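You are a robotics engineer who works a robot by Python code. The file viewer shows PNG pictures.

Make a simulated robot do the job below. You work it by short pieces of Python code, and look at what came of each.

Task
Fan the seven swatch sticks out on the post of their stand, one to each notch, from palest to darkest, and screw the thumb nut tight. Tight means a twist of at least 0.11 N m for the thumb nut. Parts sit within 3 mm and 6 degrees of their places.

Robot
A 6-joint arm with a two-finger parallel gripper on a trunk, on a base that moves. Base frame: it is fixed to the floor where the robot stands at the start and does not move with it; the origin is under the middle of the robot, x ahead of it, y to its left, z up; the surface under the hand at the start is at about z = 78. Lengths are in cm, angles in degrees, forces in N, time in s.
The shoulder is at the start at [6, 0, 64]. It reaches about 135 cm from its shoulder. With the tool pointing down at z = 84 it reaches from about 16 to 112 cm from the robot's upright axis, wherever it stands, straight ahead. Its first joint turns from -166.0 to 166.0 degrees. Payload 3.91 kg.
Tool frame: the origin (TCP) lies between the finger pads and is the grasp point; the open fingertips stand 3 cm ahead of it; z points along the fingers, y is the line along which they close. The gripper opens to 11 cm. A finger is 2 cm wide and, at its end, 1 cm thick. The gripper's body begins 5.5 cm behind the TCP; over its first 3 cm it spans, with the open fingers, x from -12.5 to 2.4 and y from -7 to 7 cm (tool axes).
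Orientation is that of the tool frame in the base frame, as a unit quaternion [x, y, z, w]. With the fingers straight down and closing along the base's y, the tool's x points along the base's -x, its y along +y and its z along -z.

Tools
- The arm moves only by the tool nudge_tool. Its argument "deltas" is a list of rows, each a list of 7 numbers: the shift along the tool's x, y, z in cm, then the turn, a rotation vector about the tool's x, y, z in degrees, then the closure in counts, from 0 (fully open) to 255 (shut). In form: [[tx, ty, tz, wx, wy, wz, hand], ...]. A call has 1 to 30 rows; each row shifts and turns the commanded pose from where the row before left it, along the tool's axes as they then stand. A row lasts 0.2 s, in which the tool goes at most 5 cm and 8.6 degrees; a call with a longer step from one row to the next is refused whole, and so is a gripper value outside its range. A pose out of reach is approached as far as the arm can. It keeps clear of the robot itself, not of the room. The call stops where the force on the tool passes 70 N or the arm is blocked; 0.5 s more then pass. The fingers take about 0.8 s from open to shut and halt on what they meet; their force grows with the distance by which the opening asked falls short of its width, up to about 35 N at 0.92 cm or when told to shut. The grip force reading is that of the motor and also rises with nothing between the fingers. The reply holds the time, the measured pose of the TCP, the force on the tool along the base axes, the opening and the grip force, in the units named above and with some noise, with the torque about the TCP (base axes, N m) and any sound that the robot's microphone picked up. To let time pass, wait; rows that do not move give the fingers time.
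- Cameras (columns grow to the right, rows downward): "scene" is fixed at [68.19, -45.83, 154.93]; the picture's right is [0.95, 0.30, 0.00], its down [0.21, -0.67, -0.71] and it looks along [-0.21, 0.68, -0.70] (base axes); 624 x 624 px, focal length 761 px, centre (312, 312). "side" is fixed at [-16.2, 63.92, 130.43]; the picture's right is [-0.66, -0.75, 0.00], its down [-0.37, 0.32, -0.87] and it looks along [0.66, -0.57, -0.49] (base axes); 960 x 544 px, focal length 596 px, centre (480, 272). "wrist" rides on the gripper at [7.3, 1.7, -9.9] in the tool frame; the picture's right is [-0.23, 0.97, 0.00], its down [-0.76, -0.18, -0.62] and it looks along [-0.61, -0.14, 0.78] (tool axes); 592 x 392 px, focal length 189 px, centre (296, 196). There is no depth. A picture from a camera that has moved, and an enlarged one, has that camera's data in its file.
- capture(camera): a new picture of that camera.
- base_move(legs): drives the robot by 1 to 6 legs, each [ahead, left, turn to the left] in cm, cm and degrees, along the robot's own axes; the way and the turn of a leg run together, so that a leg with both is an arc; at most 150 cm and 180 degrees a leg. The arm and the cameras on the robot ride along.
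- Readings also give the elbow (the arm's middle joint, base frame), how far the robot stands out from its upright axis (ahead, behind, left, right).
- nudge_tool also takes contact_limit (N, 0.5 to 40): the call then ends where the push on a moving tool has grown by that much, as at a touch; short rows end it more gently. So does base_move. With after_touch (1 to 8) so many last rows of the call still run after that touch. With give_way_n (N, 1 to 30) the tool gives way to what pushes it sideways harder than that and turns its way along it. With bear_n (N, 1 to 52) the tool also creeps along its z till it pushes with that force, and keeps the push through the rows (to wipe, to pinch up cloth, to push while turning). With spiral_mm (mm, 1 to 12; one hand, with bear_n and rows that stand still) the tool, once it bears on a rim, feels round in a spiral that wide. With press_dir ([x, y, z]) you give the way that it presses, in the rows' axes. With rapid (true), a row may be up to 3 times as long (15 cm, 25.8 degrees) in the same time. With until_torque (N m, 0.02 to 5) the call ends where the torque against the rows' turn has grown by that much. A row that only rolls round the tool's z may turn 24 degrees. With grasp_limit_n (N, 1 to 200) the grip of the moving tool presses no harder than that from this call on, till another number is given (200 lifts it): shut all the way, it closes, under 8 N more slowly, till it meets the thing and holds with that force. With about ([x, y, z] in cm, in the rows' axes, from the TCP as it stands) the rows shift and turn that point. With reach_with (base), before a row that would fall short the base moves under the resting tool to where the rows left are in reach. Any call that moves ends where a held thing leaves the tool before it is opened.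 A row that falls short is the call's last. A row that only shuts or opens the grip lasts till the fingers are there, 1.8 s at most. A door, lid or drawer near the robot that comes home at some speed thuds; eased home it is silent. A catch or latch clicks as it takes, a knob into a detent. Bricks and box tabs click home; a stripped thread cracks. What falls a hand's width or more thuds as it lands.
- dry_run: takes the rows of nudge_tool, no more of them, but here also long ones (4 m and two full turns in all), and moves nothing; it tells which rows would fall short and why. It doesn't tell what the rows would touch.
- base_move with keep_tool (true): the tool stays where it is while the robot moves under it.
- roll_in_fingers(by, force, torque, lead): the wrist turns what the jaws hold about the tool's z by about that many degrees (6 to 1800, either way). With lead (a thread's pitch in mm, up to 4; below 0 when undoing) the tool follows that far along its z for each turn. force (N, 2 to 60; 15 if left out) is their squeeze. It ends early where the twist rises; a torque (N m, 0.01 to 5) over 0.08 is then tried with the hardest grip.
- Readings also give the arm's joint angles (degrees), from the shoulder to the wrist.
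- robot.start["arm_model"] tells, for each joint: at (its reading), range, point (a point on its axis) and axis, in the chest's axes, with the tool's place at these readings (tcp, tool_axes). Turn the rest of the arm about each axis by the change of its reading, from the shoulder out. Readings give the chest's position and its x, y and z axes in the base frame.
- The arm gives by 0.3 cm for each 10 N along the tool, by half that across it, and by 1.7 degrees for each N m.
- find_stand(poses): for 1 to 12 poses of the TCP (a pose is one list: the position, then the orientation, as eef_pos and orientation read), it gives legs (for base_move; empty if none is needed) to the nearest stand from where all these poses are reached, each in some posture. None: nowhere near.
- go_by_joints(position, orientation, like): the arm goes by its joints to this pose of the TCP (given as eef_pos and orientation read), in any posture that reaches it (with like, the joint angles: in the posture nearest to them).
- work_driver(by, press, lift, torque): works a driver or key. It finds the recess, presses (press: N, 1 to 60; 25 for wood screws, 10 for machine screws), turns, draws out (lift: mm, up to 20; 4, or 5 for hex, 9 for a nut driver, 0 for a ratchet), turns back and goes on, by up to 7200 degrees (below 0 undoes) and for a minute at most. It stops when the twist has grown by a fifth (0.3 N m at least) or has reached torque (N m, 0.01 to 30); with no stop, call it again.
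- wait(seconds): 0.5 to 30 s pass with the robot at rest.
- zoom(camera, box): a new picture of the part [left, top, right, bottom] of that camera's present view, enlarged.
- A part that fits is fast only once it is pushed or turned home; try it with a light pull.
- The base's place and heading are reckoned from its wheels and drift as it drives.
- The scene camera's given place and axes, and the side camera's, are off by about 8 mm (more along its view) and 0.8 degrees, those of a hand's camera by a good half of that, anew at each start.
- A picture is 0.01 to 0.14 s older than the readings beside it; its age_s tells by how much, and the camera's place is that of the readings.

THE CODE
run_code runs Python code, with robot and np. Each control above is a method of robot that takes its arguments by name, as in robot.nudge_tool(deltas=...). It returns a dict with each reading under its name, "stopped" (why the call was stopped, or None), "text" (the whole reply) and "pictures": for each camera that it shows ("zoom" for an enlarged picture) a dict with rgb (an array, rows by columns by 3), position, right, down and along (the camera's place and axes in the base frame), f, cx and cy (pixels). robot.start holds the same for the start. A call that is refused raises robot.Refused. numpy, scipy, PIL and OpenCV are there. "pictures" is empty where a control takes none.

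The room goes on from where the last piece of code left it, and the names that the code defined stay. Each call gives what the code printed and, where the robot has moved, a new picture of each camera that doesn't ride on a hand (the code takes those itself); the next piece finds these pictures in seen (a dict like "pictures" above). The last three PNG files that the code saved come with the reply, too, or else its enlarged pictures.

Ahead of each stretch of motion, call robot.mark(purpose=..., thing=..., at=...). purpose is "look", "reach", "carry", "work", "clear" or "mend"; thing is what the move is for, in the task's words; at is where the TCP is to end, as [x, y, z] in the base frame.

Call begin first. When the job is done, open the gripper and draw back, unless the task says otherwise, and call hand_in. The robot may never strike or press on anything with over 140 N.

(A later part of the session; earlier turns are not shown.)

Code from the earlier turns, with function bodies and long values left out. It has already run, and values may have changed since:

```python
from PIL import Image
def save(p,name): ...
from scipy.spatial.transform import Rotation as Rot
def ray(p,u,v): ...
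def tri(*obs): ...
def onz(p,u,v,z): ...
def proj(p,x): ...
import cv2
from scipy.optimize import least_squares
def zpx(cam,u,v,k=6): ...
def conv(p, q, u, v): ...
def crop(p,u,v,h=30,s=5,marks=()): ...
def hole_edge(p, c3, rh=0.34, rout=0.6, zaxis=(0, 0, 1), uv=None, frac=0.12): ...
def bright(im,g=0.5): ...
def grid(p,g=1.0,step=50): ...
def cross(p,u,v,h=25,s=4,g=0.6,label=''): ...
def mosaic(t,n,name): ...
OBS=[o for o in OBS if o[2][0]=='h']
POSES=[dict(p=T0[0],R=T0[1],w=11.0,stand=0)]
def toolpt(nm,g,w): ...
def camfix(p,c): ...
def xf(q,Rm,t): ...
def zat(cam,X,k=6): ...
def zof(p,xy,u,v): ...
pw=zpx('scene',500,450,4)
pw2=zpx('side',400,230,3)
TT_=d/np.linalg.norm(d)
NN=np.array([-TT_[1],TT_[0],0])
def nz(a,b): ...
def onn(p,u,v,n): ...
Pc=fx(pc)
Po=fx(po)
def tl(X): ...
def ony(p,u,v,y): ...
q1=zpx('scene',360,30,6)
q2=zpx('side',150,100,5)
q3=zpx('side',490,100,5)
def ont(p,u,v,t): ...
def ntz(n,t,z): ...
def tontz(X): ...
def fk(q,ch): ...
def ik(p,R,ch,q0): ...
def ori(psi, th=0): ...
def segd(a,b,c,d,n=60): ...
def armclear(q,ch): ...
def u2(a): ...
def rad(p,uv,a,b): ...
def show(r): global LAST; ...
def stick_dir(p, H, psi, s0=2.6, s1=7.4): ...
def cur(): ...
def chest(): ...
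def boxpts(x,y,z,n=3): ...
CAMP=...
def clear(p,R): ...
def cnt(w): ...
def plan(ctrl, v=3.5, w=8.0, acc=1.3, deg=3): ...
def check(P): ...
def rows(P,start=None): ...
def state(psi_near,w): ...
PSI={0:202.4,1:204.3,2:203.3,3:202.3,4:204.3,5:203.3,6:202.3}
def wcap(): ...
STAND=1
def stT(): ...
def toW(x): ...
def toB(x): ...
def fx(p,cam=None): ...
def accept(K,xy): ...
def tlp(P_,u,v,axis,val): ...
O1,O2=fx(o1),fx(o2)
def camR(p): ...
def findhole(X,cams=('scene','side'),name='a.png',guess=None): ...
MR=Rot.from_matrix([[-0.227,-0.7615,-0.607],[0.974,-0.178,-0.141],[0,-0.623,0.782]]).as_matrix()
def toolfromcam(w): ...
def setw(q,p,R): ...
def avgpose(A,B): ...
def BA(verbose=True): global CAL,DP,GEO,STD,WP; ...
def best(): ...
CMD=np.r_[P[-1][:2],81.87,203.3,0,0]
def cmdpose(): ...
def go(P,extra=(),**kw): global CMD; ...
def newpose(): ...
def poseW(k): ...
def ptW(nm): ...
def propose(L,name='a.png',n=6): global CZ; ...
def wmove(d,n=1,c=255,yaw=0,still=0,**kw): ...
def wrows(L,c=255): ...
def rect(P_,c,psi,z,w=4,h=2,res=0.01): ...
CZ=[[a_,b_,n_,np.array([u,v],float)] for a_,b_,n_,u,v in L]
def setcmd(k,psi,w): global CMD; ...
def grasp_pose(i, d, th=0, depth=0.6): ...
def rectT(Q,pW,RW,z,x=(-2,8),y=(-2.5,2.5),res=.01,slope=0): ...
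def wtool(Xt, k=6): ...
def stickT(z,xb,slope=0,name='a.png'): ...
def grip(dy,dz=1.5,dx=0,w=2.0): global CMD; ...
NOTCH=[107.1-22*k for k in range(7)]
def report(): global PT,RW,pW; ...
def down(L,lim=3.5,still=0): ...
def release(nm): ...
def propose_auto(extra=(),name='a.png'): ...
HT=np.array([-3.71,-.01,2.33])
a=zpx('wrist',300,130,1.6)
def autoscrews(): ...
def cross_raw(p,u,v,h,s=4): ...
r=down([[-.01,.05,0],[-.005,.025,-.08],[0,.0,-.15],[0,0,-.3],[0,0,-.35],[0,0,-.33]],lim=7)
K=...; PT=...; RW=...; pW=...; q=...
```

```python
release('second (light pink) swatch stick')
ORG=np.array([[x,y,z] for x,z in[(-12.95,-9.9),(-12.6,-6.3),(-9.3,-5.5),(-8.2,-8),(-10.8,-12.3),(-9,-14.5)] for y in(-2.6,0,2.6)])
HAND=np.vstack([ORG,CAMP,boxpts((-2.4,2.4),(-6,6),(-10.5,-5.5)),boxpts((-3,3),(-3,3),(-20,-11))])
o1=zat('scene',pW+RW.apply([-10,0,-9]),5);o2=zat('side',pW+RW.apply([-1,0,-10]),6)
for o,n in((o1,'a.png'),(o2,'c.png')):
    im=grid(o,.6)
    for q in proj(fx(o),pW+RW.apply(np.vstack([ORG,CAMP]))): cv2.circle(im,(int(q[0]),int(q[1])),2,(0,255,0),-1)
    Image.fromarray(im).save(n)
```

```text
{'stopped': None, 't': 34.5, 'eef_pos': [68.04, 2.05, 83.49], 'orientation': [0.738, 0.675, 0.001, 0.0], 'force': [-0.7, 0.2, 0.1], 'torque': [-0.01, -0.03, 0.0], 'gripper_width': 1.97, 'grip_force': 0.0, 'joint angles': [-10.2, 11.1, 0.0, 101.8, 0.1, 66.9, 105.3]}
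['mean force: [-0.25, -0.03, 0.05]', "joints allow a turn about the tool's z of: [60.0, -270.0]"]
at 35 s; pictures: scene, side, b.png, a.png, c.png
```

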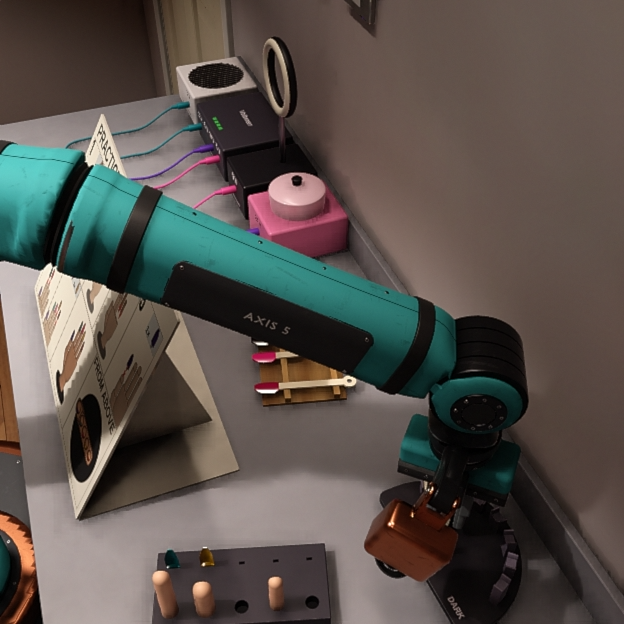

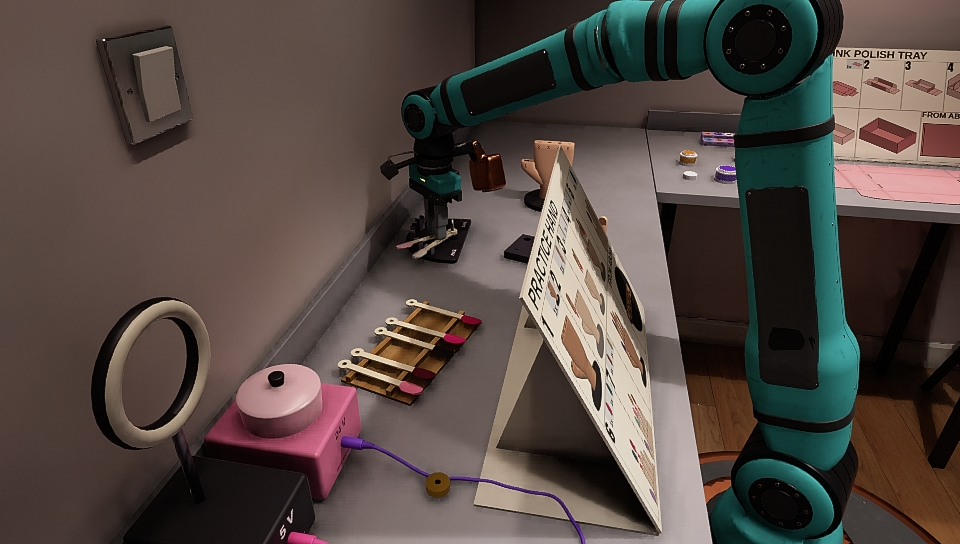

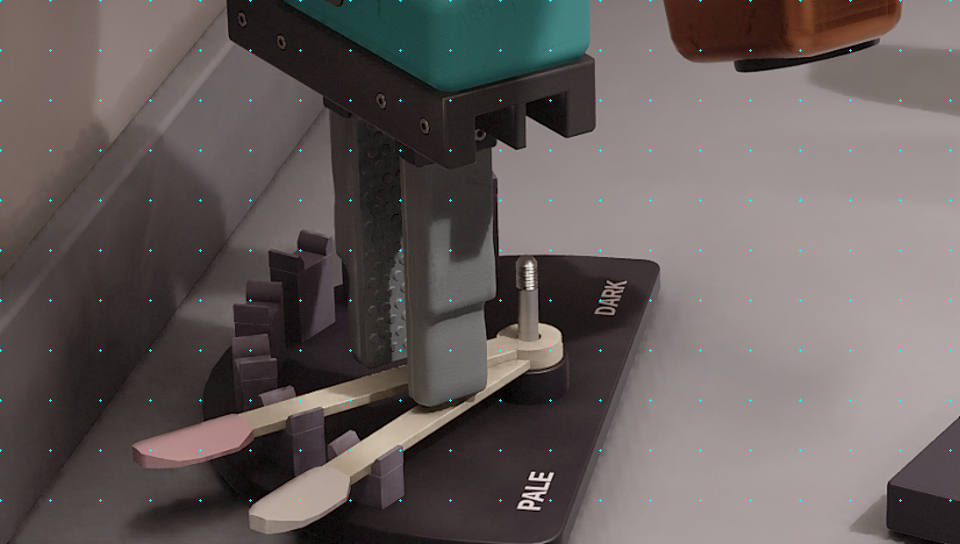

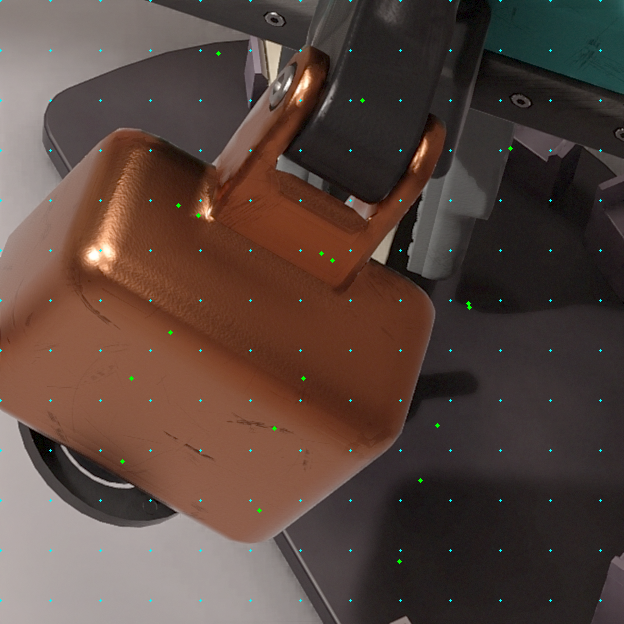

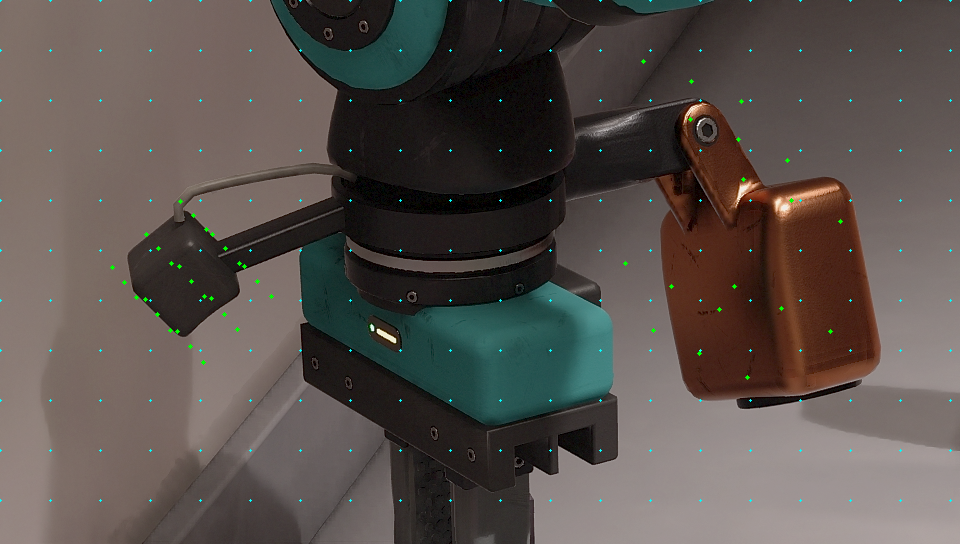

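```python
def raysT(k,Q,uvs):
    global STAND
    s0=STAND;STAND=POSES[k]['stand'];p_,R_=poseW(k);STAND=s0
    return [(R_.inv().apply(ray(Q,*uv)[0]-p_),R_.inv().apply(ray(Q,*uv)[1])) for uv in uvs]
RP=raysT(K,fx(o1),[(120,129),(150,134),(60,184),(10,238),(0,411),(100,470),(200,526),(248,543),(330,490),(398,436),(420,370),(434,315),(415,285),(380,264)])+\
raysT(K,fx(o2),[(662,230),(668,290),(685,385),(705,399),(790,396),(870,375),(880,355),(865,270),(848,192),(830,178),(780,184)])+\
raysT(1,O1,[(503,360),(503,480),(503,585),(475,612),(400,620),(345,621),(320,600),(280,510),(277,440),(290,310),(400,255),(435,258),(470,300)])+\
raysT(1,O2,[(24,222),(60,305),(97,373),(190,401),(250,350),(330,232),(312,172),(70,150),(118,100)])+raysT(0,Pc,[(60,245),(72,217),(100,335),(140,177)])+raysT(0,Po,[(335,205),(342,100),(360,5),(460,238),(400,234),(518,208),(530,100),(537,15)])
RC=raysT(K,fx(o2),[(128,265),(135,297),(183,336),(240,290),(135,248),(182,212)])+raysT(1,O2,[(831,335),(792,255),(716,404),(790,385),(671,322),(712,266)])+raysT(0,Pc,[(597,148),(752,165),(772,285),(745,399),(582,385),(570,270)])
def fitbox(RS,c,Rm,h,rr):
    def f(x):
        Rb=(Rot.from_matrix(Rm)*Rot.from_rotvec(x[3:6])).as_matrix();o=[]
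        for a,d in RS:
            s=(x[:3]-a)@d+np.linspace(-6,6,600);X=(a+s[:,None]*d-x[:3])@Rb;q=np.abs(X)-(x[6:9]-x[9]);o.append((np.linalg.norm(np.maximum(q,0),axis=1)+np.minimum(q.max(1),0)).min()-x[9])
        return np.r_[o,(x[9]-rr)*.3,x[3:6]*.05]
    s=least_squares(f,np.r_[c,0,0,0,h,rr],loss='soft_l1',f_scale=.1);x=s.x;Rb=(Rot.from_matrix(Rm)*Rot.from_rotvec(x[3:6]));print(x[:3],Rb.as_euler('ZYX',degrees=True),x[6:],np.abs(s.fun).max(),np.std(s.fun))
    return x[:3]+Rb.apply(boxpts(*[(-v,v) for v in x[6:9]],n=2))
POD=fitbox(RP,[-10.3,-1.8,-8.7],Rot.from_euler('z',10,degrees=True).as_matrix(),[2,3,3],.6);print(POD)
CAMB=fitbox(RC,[8,1.8,-11.5],MR,[1.3,1.3,1.3],.3);print(CAMB)
```

```text
[-10.594  -1.919  -7.916] [ 1.343  1.719 19.471] [1.961 3.438 3.215 1.014] 0.17037437206416495 0.06997162893739917
[[-12.628  -4.138 -12.032]
 [-12.396  -6.276  -5.973]
 [-12.711   2.345  -9.741]
 [-12.479   0.207  -3.682]
 [ -8.709  -4.046 -12.15 ]
 [ -8.477  -6.184  -6.09 ]
 [ -8.792   2.437  -9.859]
 [ -8.56    0.299  -3.799]]
[  8.059   1.84  -11.315] [114.599   8.568 -39.037] [1.207 1.229 1.081 0.201] 0.05137067546028848 0.025079893312176773
[[ 10.047   1.426 -11.199]
 [  8.705   1.087  -9.539]
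 [  8.407   0.422 -12.73 ]
 [  7.065   0.083 -11.07 ]
 [  9.053   3.597 -11.559]
 [  7.711   3.258  -9.899]
 [  7.413   2.593 -13.09 ]
 [  6.071   2.254 -11.43 ]]
at 35 s; pictures: none, as the robot has not moved
```

```python
Q1,Q2,Q3=fx(q1),fx(q2),fx(q3)
x,e=tri((Q1,365,144),(Q2,696,364));print('wall at switch',onz(Q1,405,140,x[2])@NN)
ZT=PT[2]-4.87
print('skirt',[onz(fx(pw),32,0,ZT)@NN,onz(fx(pw),444,624,ZT)@NN,onz(fx(pw2),282,544,ZT)@NN,onz(fx(pw2),680,0,ZT)@NN],PT@NN,WP['h0']@NN,ZT)
c=onz(Q3,432,371,ZT);print(c@NN,ont(Q3,405,200,c@TT_)@NN)
HAND=np.vstack([POD,CAMB,boxpts((-2.4,2.4),(-6,6),(-10.5,-5.5)),boxpts((-3,3),(-3,3),(-20,-11)),[[-10,0,-14.5]]])
OFF=toW([55,10,0])-[55,10,0]
for i,k,d,be in((0,2,5.1,6.5),(4,3,3.5,4),(6,4,3.5,0),(1,5,5.2,0),(3,6,3.8,0)):
    g=grasp_pose(i,d);o=clear(toW(g),ori(PSI[i]));R=ori(NOTCH[k],be);t_=PT+[0,0,-2.6+.31*k]-R.apply([-d,0,2.38]);o2_=clear(t_,R)
    print(i,{a:round(v,2) for a,v in o.items() if v<4},{a:round(v,2) for a,v in o2_.items() if v<5})
CMD[:3]=toB(pW)+[0,0,-.06]
g=grasp_pose(0,5.1);ps_=PSI[0];h=g+u2(ps_)*.8
P=plan([CMD,CMD+[0,0,3,0,0,0],np.r_[CMD[:2]+[-4,0.5],88.5,95,0,2],np.r_[h[:2]-NN[:2]*1.2,88.5,ps_,0,2],np.r_[h[:2],86,ps_,0,2],np.r_[h+[0,0,1.5],ps_,0,2]]);check(P)
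```

```text
wall at switch 65.97819285462356
skirt [np.float64(64.23053787267831), np.float64(64.16633528952461), np.float64(64.10842952215715), np.float64(64.04437908877067)] 52.23479429983363 57.303884797055474 78.08331773015992
63.970850907211414 65.73371353395687
0 {'wall': np.float64(0.63), 'skirt': np.float64(1.52), 'pink': np.float64(3.94), 'pot': np.float64(3.28)} {'wall': np.float64(0.82)}
4 {'wall': np.float64(2.05), 'skirt': np.float64(1.81)} {'wall': np.float64(1.04)}
6 {'wall': np.float64(3.53), 'skirt': np.float64(2.95)} {'wall': np.float64(1.32)}
1 {'wall': np.float64(1.48), 'skirt': np.float64(1.57)} {'wall': np.float64(3.08)}
3 {'wall': np.float64(1.6), 'skirt': np.float64(1.63)} {}
19 rows; clear {'wall': 1.4, 'skirt': 3.0, 'pink': 5.1, 'pot': 3.4, 'fingers': 6.9, 'forearm': 4.2} J [-47.  -1. 101.  -0.  65.  25.] [-10.  11. 113.  -0.  70. 105.]
at 35 s; pictures: none, as the robot has not moved
```

```python
robot.mark(purpose='reach',thing='third (pink) swatch stick',at=list(g));r=go(P)
p,R=best();z=toW(p)[2]-WP['h0'][2];print(z,R.as_euler('ZYX',degrees=True));m,x1=stickT(z,3.3)
```

```text
{'stopped': None, 't': 38.8, 'eef_pos': [40.14, 32.58, 83.79], 'orientation': [-0.194, 0.981, 0.001, -0.001], 'force': [-0.4, 1.0, -0.4], 'torque': [-0.03, 0.0, -0.02], 'gripper_width': 1.97, 'grip_force': 0.1, 'joint angles': [-47.2, 1.6, 0.0, 113.2, 0.1, 65.1, 24.8]}
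["joints allow a turn about the tool's z of: [140.0, -190.0]"]
cmd [ 40.131  32.591  83.535 202.4     0.      2.   ] meas-cmd [ 0.009 -0.011  0.255]
4.048148953207573 [-157.631   -0.075  179.839]
width 1.000 y0 -0.042 yaw -0.22 nail base 3.170 -> hole x -6.025
at 39 s; pictures: scene, side, a.png
```

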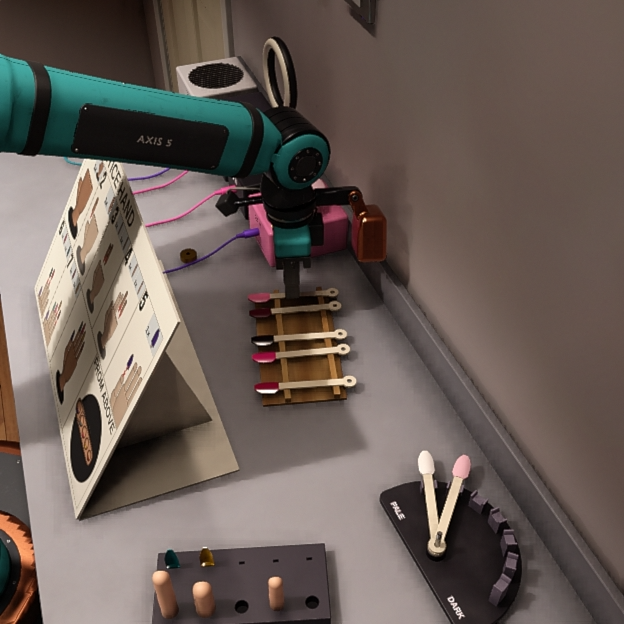

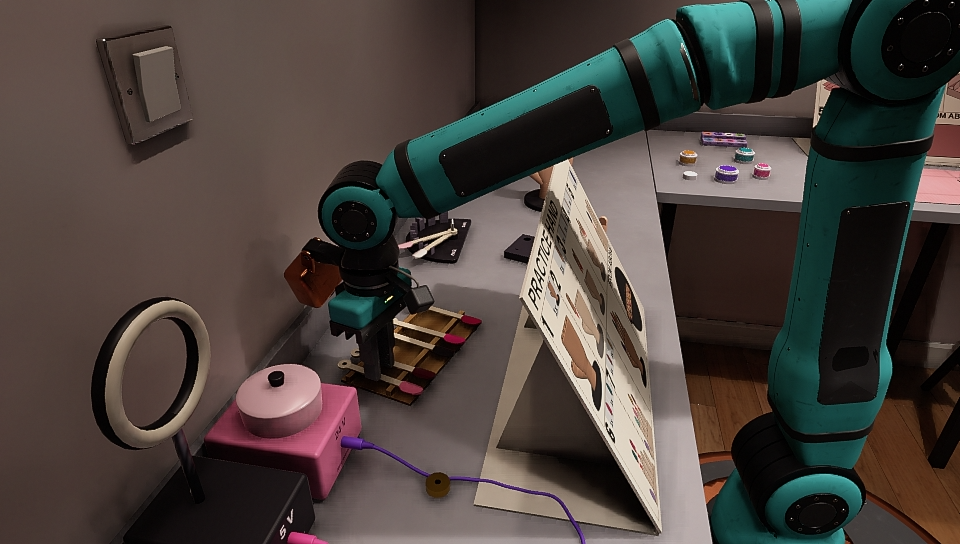

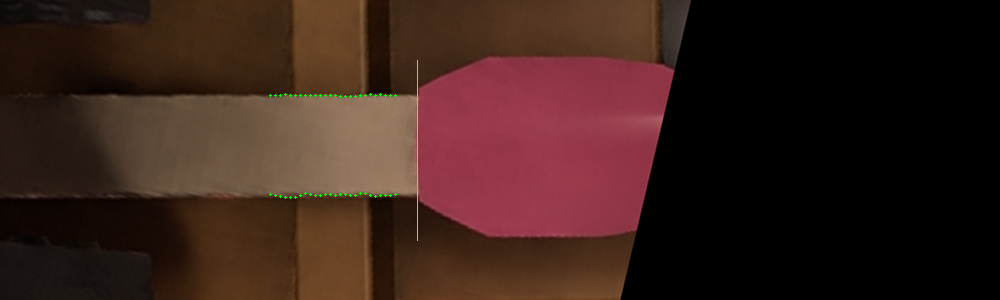

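```python
c=cnt(2.0)
r=show(robot.nudge_tool(deltas=[[-.5,-.05,.6,0,0,0,c],[-.4,0,.6,0,0,0,c],[0,0,.38,0,0,0,c]],contact_limit=5))
if not r['stopped']:
    CMD[:3]+=ori(CMD[3]).apply([-.9,-.05,1.58]);CMD[5]=0
    r=show(robot.nudge_tool(deltas=[[0,0,0,0,0,0,255]]));print(best()[0]-CMD[:3])
    z=toW(best()[0])[2]-WP['h0'][2];print(z);m,x1=stickT(z,4.05,name='b.png');H,e=findhole(WP['h0']);print(H-WP['h0'],e)
```

```text
{'stopped': None, 't': 40.0, 'eef_pos': [40.93, 32.96, 82.03], 'orientation': [-0.194, 0.981, 0.002, -0.001], 'force': [0.0, 0.5, 0.2], 'torque': [0.01, -0.01, -0.03], 'gripper_width': 1.97, 'grip_force': 0.1, 'joint angles': [-46.8, 3.0, 0.0, 113.4, 0.2, 63.4, 24.5]}
["joints allow a turn about the tool's z of: [140.0, -190.0]"]
{'stopped': None, 't': 40.6, 'eef_pos': [40.94, 32.92, 82.01], 'orientation': [-0.194, 0.981, 0.002, -0.001], 'force': [0.0, -0.4, 0.5], 'torque': [0.03, 0.0, -0.01], 'gripper_width': 0.87, 'grip_force': 34.9, 'joint angles': [-46.8, 3.0, 0.0, 113.4, 0.2, 63.4, 24.5]}
['mean force: [-0.35, -0.08, 0.26]', "joints allow a turn about the tool's z of: [140.0, -190.0]"]
[-0.044  0.106  0.005]
2.3253408466466965
width 0.990 y0 0.018 yaw -0.48 nail base 4.160 -> hole x -5.035
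scene [45.594 34.762 79.635] 0.337
side [45.598 34.759 79.635] 0.34
[-0.033  0.082  0.002] [0. 0.]
at 41 s; pictures: scene, side, b.png, a.png
```

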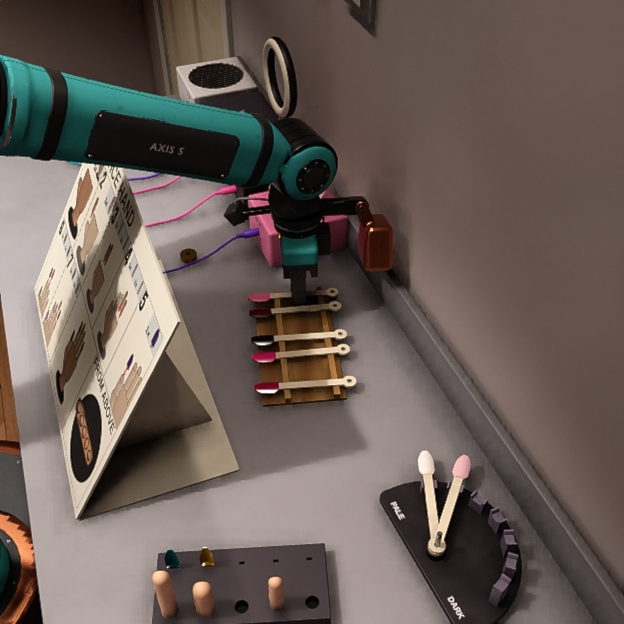

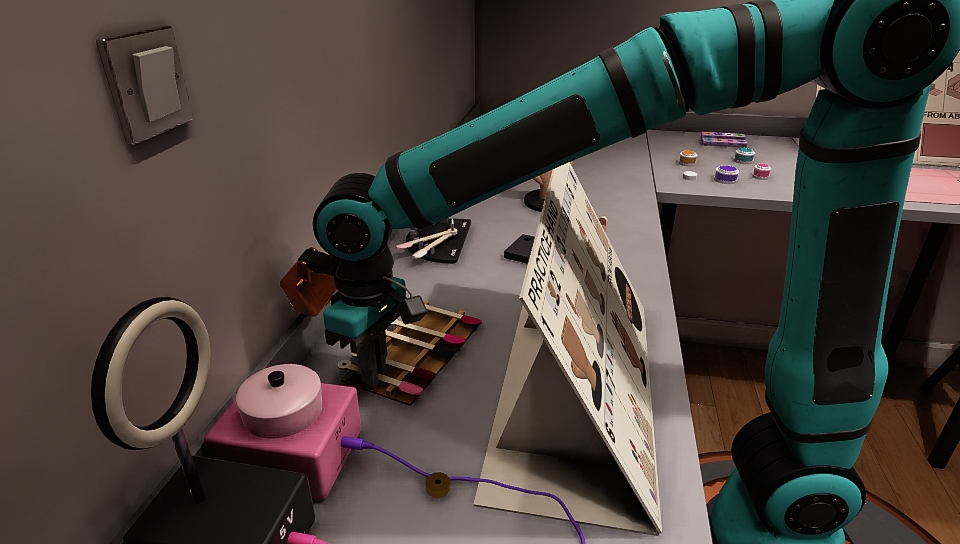

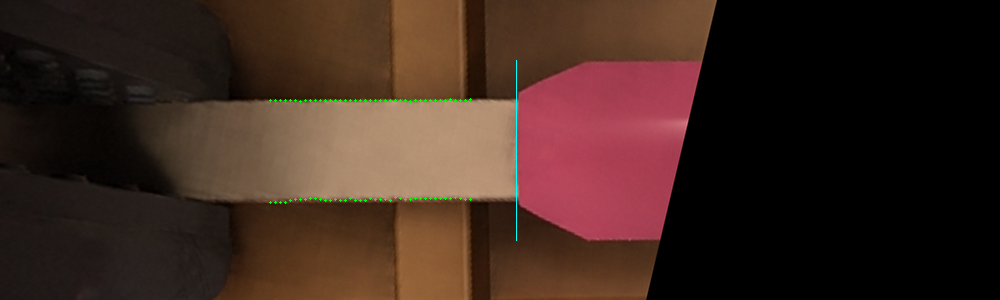

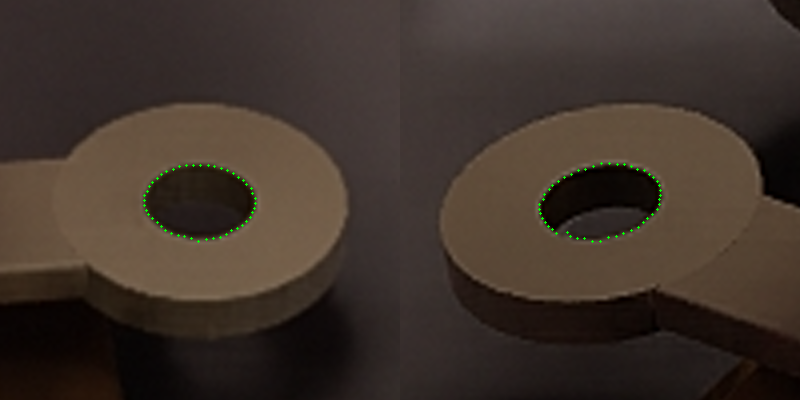

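```python
HT=np.array([-5.035,0.01,2.33]);a_=NOTCH[2];be=6
tg=toB(PT+[0,0,0.65])-ori(a_,be).apply(HT);n2=NN[:2];t2=TT_[:2]
P=plan([CMD,CMD+np.r_[-n2*.7,3.5,0,0,0],np.r_[CMD[:2]-n2*2+t2*8,88.5,185,1,0],np.r_[tg[:2]-n2*2-t2*2,89,a_+8,be,0],np.r_[tg,a_,be,0]])
if check(P)>.4:
    robot.mark(purpose='carry',thing='third (pink) swatch stick',at=[tg[0],tg[1],84.0])
    r=go(P,extra=[[0,0,0,0,0,0,255]])
    K=newpose();propose_auto();m,x1=stickT(2.33,4.16,name='b.png');b=zat('side',PT+[0,2,2],7);s_=zat('scene',PT+[0,2,2],6)
    Image.fromarray(np.hstack([grid(b,.6)[:,150:750],grid(s_,.6)[40:584]])).save('c.png')
```

```text
21 rows; clear {'wall': 0.7, 'skirt': 2.3, 'pink': 4.7, 'pot': 3.5, 'forearm': 4.1} J [-47.   0.  99.   0.  64.  24.] [ -9.  11. 113.   6.  71. 124.]
{'stopped': None, 't': 45.3, 'eef_pos': [69.94, 2.69, 86.43], 'orientation': [0.851, 0.523, 0.044, -0.028], 'force': [0.4, 0.4, -0.5], 'torque': [0.02, 0.03, -0.02], 'gripper_width': 0.87, 'grip_force': 34.6, 'joint angles': [-9.0, 10.9, 0.0, 98.8, 5.4, 66.7, 123.9]}
["joints allow a turn about the tool's z of: [40.0, -290.0]"]
cmd [69.865  2.65  86.447 63.1    6.     0.   ] meas-cmd [ 0.075  0.04  -0.017]
width 0.980 y0 -0.012 yaw -0.02 nail base 4.160 -> hole x -5.035
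at 45 s; pictures: scene, side, a.png, b.png, c.png
```

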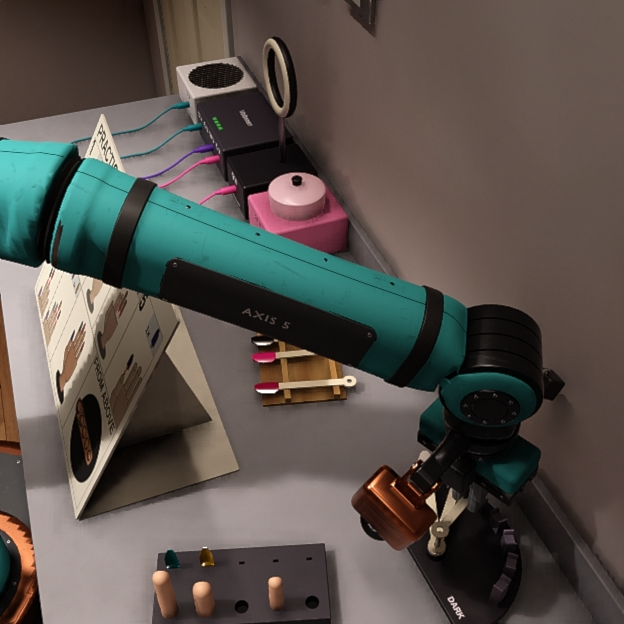

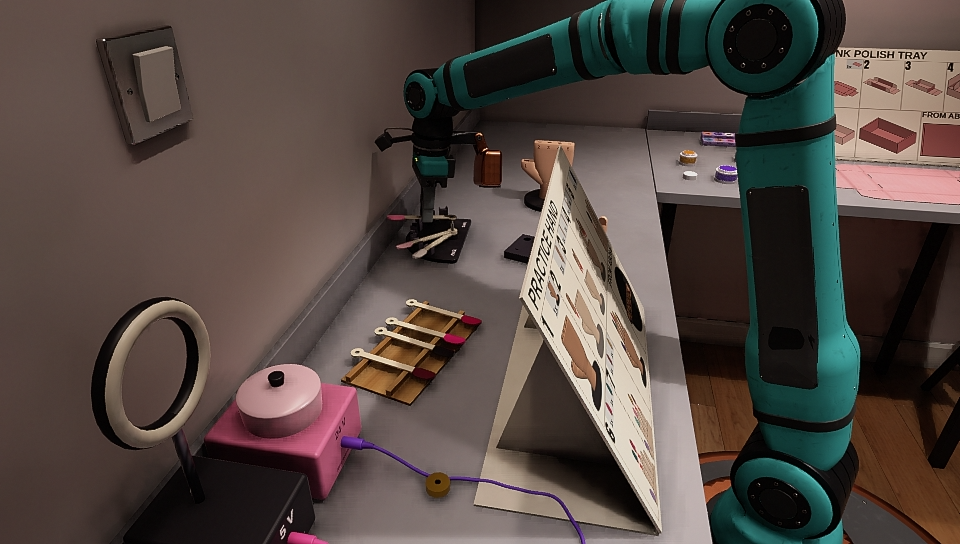

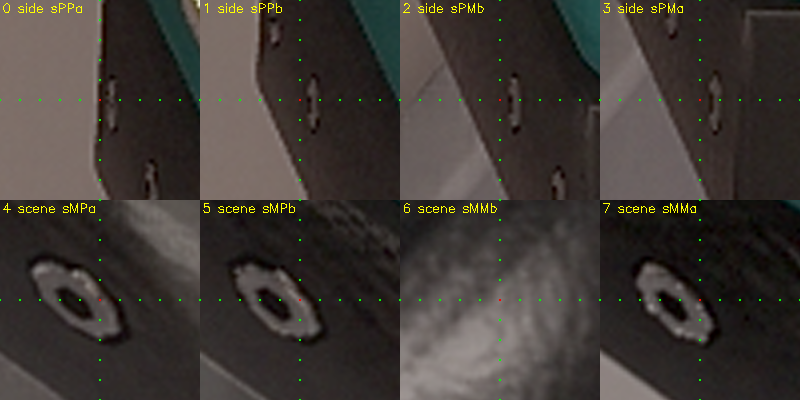

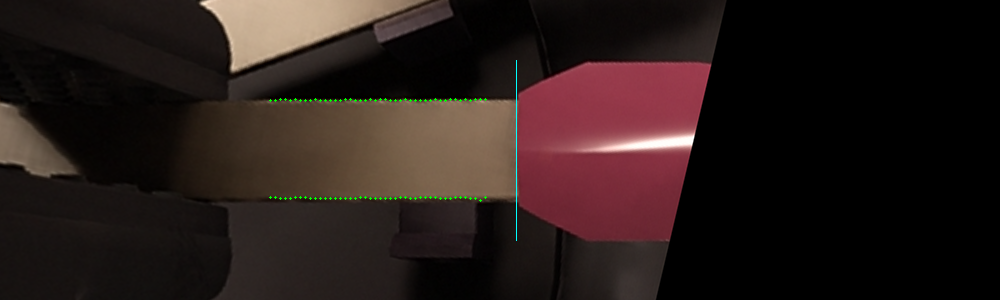

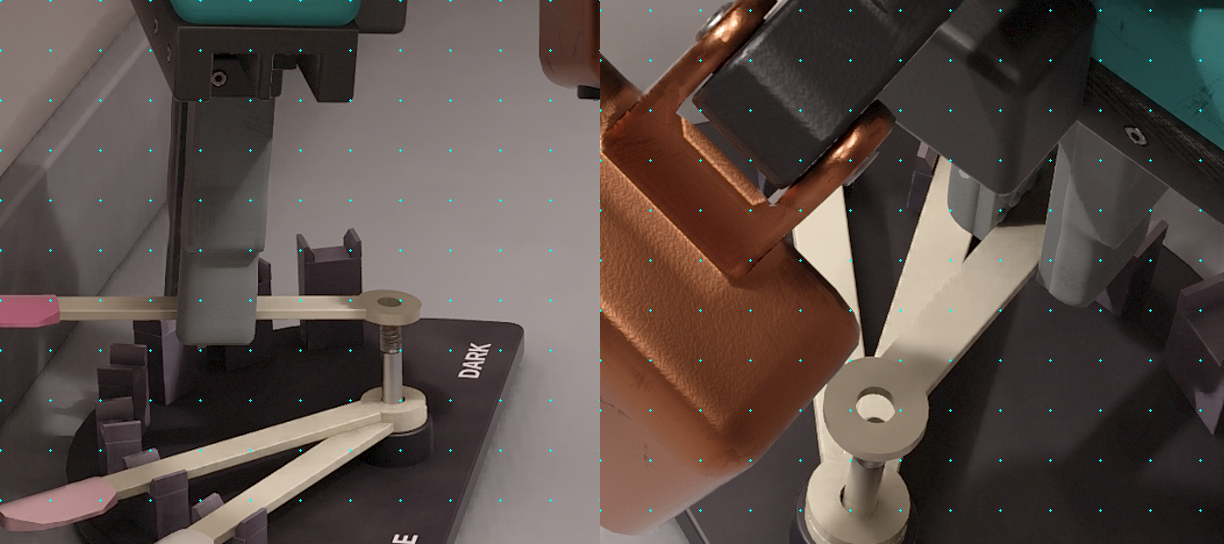

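```python
def hole2(X,name='a.png',frac=.12):
    ob=[];t=[]
    for cam in('scene','side'):
        q=zat(cam,X);Q=fx(q);c,rr,E=hole_edge(Q,X,frac=frac)
        def f(x):
            D=E-x[:2];return (np.sqrt(x[2]*D[:,0]**2+x[3]*D[:,1]**2+x[4]*D[:,0]*D[:,1])-1)*8
        sd=E.std(0)*1.414;c=least_squares(f,[*c,1/sd[0]**2,1/sd[1]**2,0],loss='soft_l1',f_scale=.2,x_scale=[1,1,.001,.001,.001]).x[:2]
        ob.append((Q,*c));t.append(crop(q,*c,h=50,s=4,marks=list(E)+[c]))
    Image.fromarray(np.hstack(t)).save(name);H,e=tri(*ob);print('hole-post',H-PT,e);return H
accept(K,{0:(110,103),1:(311,103),2:(512,103),3:(713,103),4:(75,302),5:(275,302),7:(674,306)})
BA(False);PT=WP['ptop'];pW,RW=poseW(K);Hp=pW+RW.apply(HT);print(DP[K],toB(pW)-CMD[:3],'pred',Hp-PT)
H=hole2(Hp);print(RW.inv().apply(H-pW),'mid',H+RW.apply([0,0,.155])-PT, clear(pW,RW)['wall'])
```

```text
[-0.082 -0.034 -0.007  0.005 -0.019  0.028] [-0.062  0.059 -0.021] pred [-0.075  0.059  0.625]
hole-post [-0.078  0.074  0.599] [0.005 0.005]
[-5.026  0.     2.357] mid [-0.071  0.089  0.445] 0.7657460087039993
at 45 s; pictures: a.png
```

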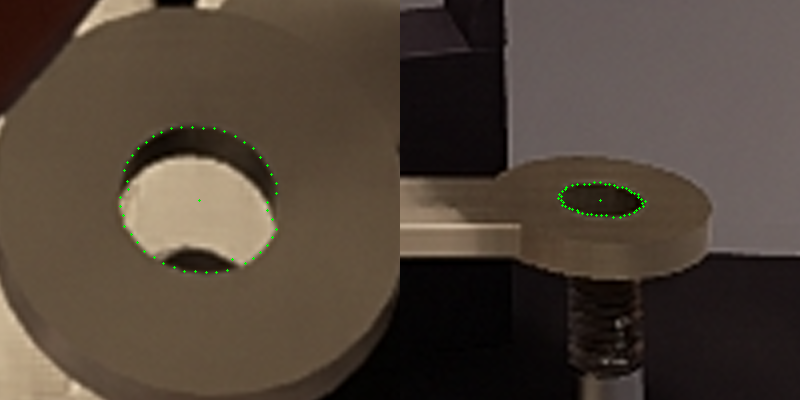

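```python
HT=RW.inv().apply(H-pW)
r=down([[.025,-.07,-.15],[0,0,-.2],[0,0,-.3],[0,0,-.3]],lim=4)
def where(name='d.png'):
    global K,PT,pW,RW
    K=newpose();propose_auto(name=name);accept(K,autoscrews());BA(False);PT=WP['ptop'];pW,RW=poseW(K)
    Hp=pW+RW.apply(HT);print('true-cmd',toB(pW)-CMD[:3],'top',Hp-PT,'bottom',Hp+RW.apply([0,0,.31])-PT,RW.as_euler('ZYX',degrees=True))
    t=[]
    for cam in('scene','side'):
        q=zat(cam,Hp);Q=fx(q);c=proj(Q,Hp);im=cross(q,*c,h=60,s=5)
        for rr in(.34,.9):
            for a in np.radians(np.arange(0,360,15)):
                uv=(proj(Q,Hp+RW.apply([rr*np.cos(a),rr*np.sin(a),0]))-c)*5+300;cv2.circle(im,(int(uv[0]),int(uv[1])),1,(255,0,255),-1)
        t.append(im)
    Image.fromarray(np.hstack(t)).save('b.png')
where()
```

```text
{'stopped': None, 't': 46.5, 'eef_pos': [69.83, 2.64, 85.49], 'orientation': [0.851, 0.523, 0.044, -0.028], 'force': [0.6, 0.1, 0.0], 'torque': [0.02, -0.02, 0.02], 'gripper_width': 0.87, 'grip_force': 35.1, 'joint angles': [-9.0, 11.2, 0.0, 99.5, 5.5, 65.8, 123.8]}
["joints allow a turn about the tool's z of: [40.0, -290.0]"]
{0: (np.int64(101), np.int64(91)), 1: (np.int64(101), np.int64(93)), 2: (np.int64(101), np.int64(95)), 3: (np.int64(101), np.int64(93)), 4: (np.int64(101), np.int64(98)), 5: (np.int64(100), np.int64(96))}
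true-cmd [-0.039  0.043  0.058] top [-0.031 -0.015 -0.265] bottom [-0.017  0.014 -0.574] [  63.058   -5.969 -179.862]
at 47 s; pictures: scene, side, a.png, d.png, b.png
```

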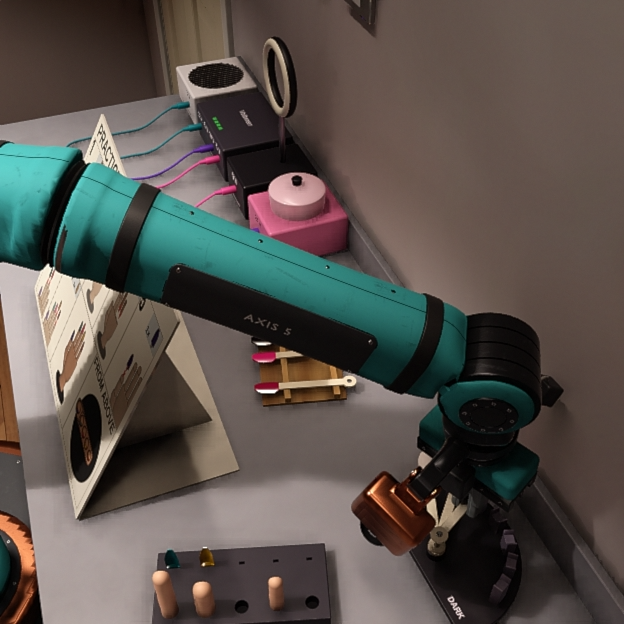

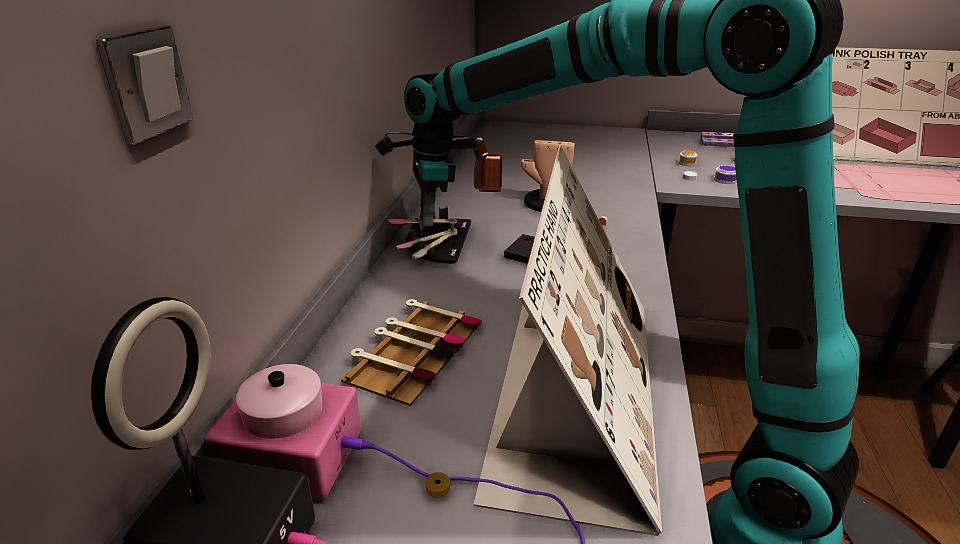

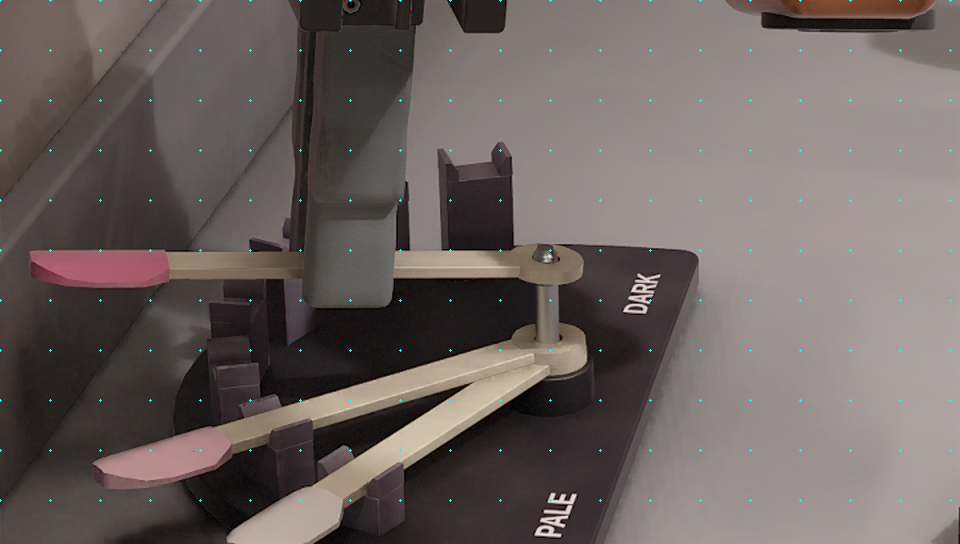

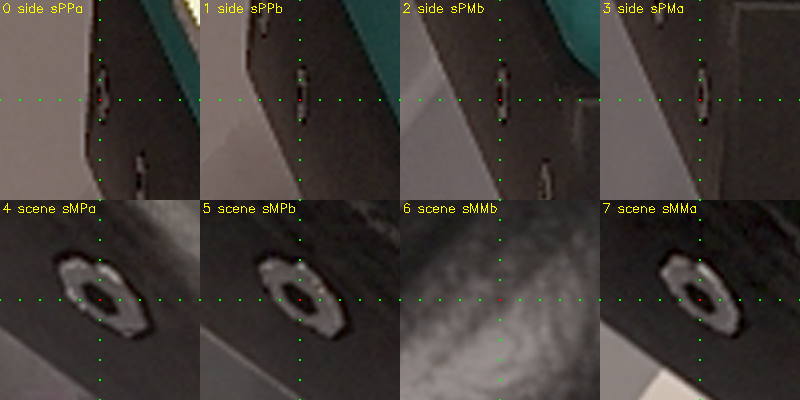

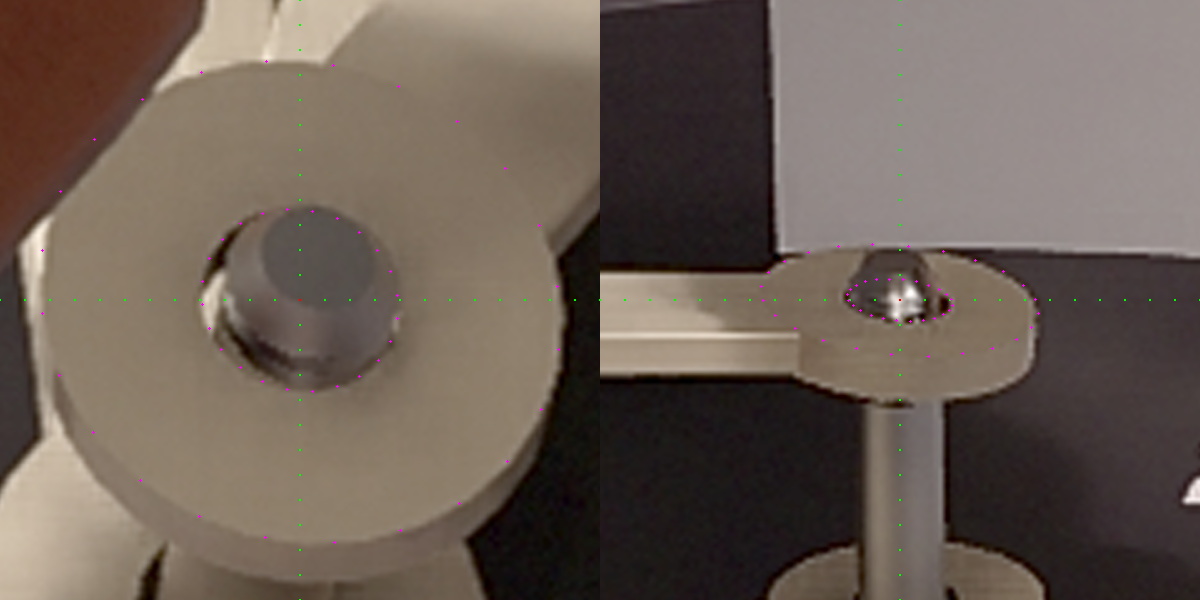

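```python
r=down([[.005,0,-.25],[0,0,-.25],[0,0,-.35],[0,0,-.45],[0,0,-.34]],lim=6)
where()
wcap();a=zpx('wrist',300,130,1.6);Image.fromarray(grid(a,.6)).save('c.png')
```

```text
{'stopped': None, 't': 48.0, 'eef_pos': [69.86, 2.63, 83.82], 'orientation': [0.851, 0.523, 0.044, -0.028], 'force': [0.3, -0.6, -0.2], 'torque': [0.01, 0.05, -0.01], 'gripper_width': 0.87, 'grip_force': 34.8, 'joint angles': [-8.9, 11.6, 0.0, 100.7, 5.5, 64.1, 123.6]}
["joints allow a turn about the tool's z of: [40.0, -290.0]"]
{0: (np.int64(106), np.int64(87)), 1: (np.int64(107), np.int64(88)), 2: (np.int64(107), np.int64(89)), 3: (np.int64(107), np.int64(87)), 4: (np.int64(95), np.int64(98))}
true-cmd [-0.027  0.004  0.009] top [-0.013 -0.057 -1.954] bottom [ 0.001 -0.028 -2.262] [  63.077   -6.029 -179.895]
at 48 s; pictures: scene, side, d.png, b.png, c.png
```

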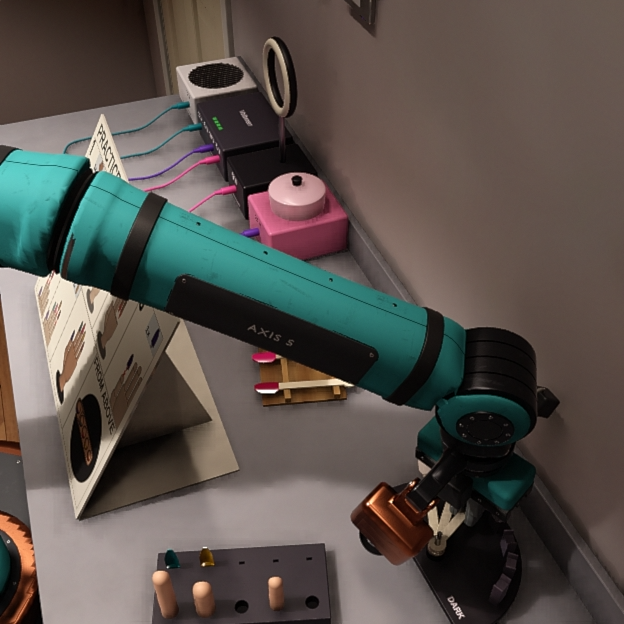

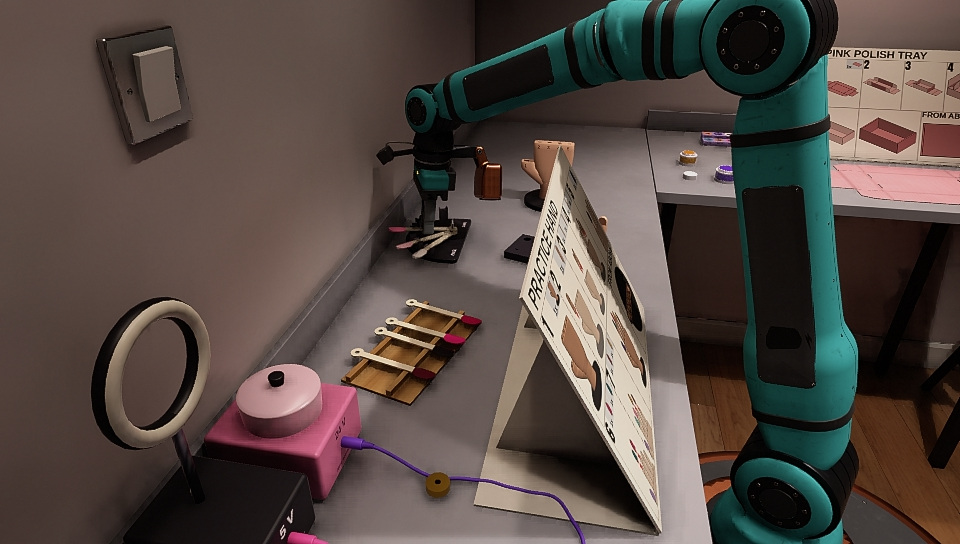

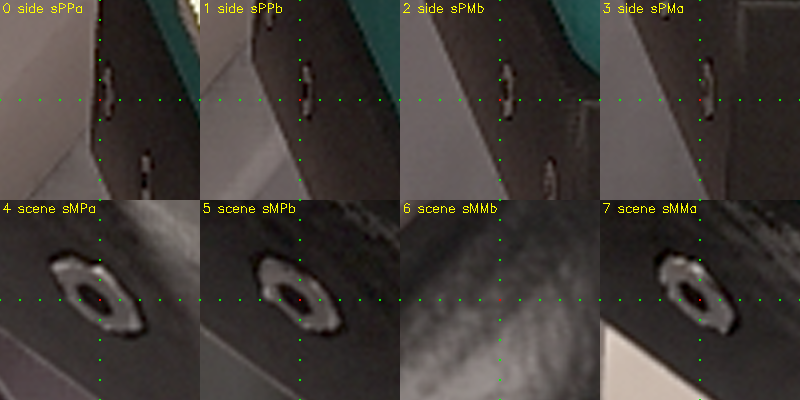

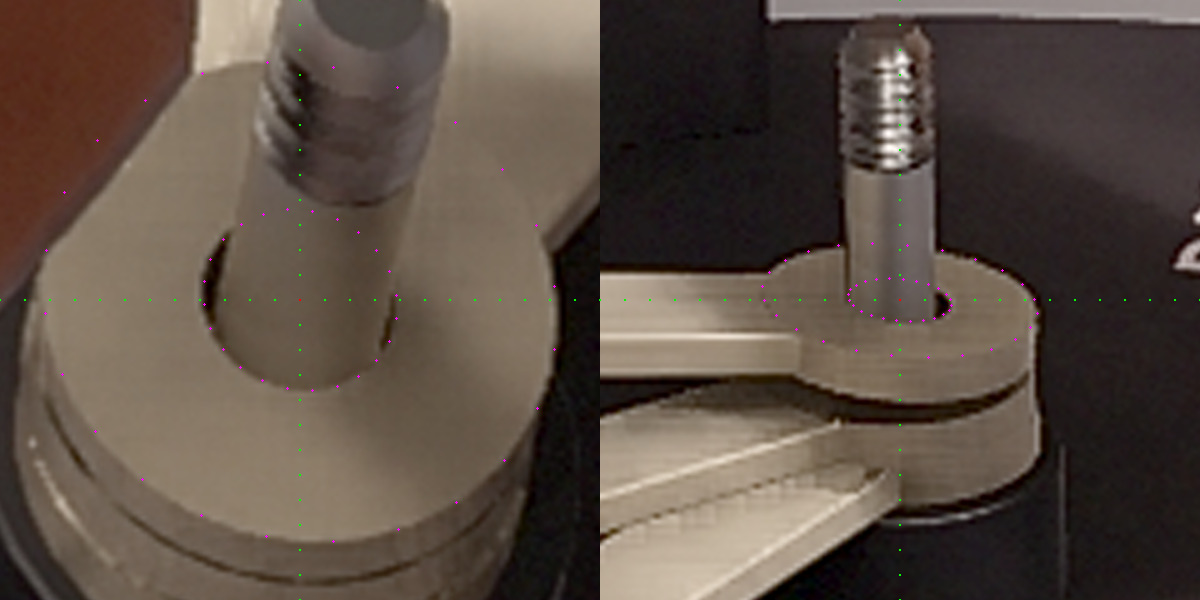

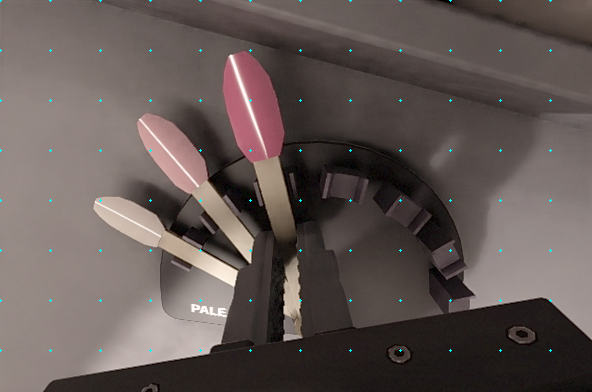

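```python
release('third (pink) swatch stick')
def checkpost(P):
    m=99
    for x in P:
        X=toW(x[:3]+ori(x[3],x[4]).apply(boxpts((-1,1),(-x[5]/2-1.2,x[5]/2+1.2),(3,3),5)));m=min(m,np.hypot(np.maximum(np.linalg.norm(X[:,:2]-PT[:2],axis=1)-.3,0),np.maximum(X[:,2]-PT[2],0)).min())
    print('post clear',round(m,2));return m
g=grasp_pose(4,3.55);ps_=PSI[4]
P=plan([CMD,CMD+np.r_[-n2*.5,3.5,0,0,0],np.r_[CMD[:2]-n2*3-t2*3,88.5,78,4,2],np.r_[g[:2]-n2*1.2,88.5,ps_,0,2],np.r_[g[:2],86,ps_,0,2],np.r_[g+[0,0,1.5],ps_,0,2]])
if check(P)>.5 and checkpost(P)>1:
    robot.mark(purpose='reach',thing='fourth (magenta) swatch stick',at=list(g));r=go(P)
    p,R=best();z=toW(p)[2]-WP['h4'][2];print(z,R.as_euler('ZYX',degrees=True));m,x1=stickT(z,5.6)
    a=zat('scene',PT+[3,4,-2],3.5);Image.fromarray(grid(a,.6)).save('c.png')
```

```text
{'stopped': None, 't': 48.6, 'eef_pos': [69.85, 2.64, 83.77], 'orientation': [0.851, 0.523, 0.044, -0.028], 'force': [0.0, 0.8, 0.1], 'torque': [0.0, 0.03, -0.02], 'gripper_width': 2.0, 'grip_force': 0.0, 'joint angles': [-9.0, 11.7, 0.0, 100.7, 5.5, 64.2, 123.6]}
['mean force: [0.16, -0.2, -0.24]', "joints allow a turn about the tool's z of: [40.0, -290.0]"]
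21 rows; clear {'wall': 0.9, 'skirt': 3.2, 'fingers': 6.9, 'forearm': 3.9} J [-35.  -1. 100.  -0.  65.  11.] [ -9.  11. 115.   5.  71. 124.]
post clear 3.4
{'stopped': None, 't': 53.3, 'eef_pos': [46.99, 22.69, 83.47], 'orientation': [-0.21, 0.978, 0.001, 0.0], 'force': [-0.1, -0.2, 0.2], 'torque': [0.01, -0.03, 0.02], 'gripper_width': 2.0, 'grip_force': 0.0, 'joint angles': [-35.2, 0.4, 0.0, 114.6, 0.1, 64.8, 11.0]}
["joints allow a turn about the tool's z of: [160.0, -180.0]"]
cmd [ 46.955  22.736  83.531 204.3     0.      2.   ] meas-cmd [ 0.035 -0.046 -0.061]
3.860297225168736 [-155.78    -0.001  179.888]
width 0.990 y0 0.001 yaw -0.20 nail base 5.630 -> hole x -3.565
at 53 s; pictures: scene, side, b.png, a.png, c.png
```

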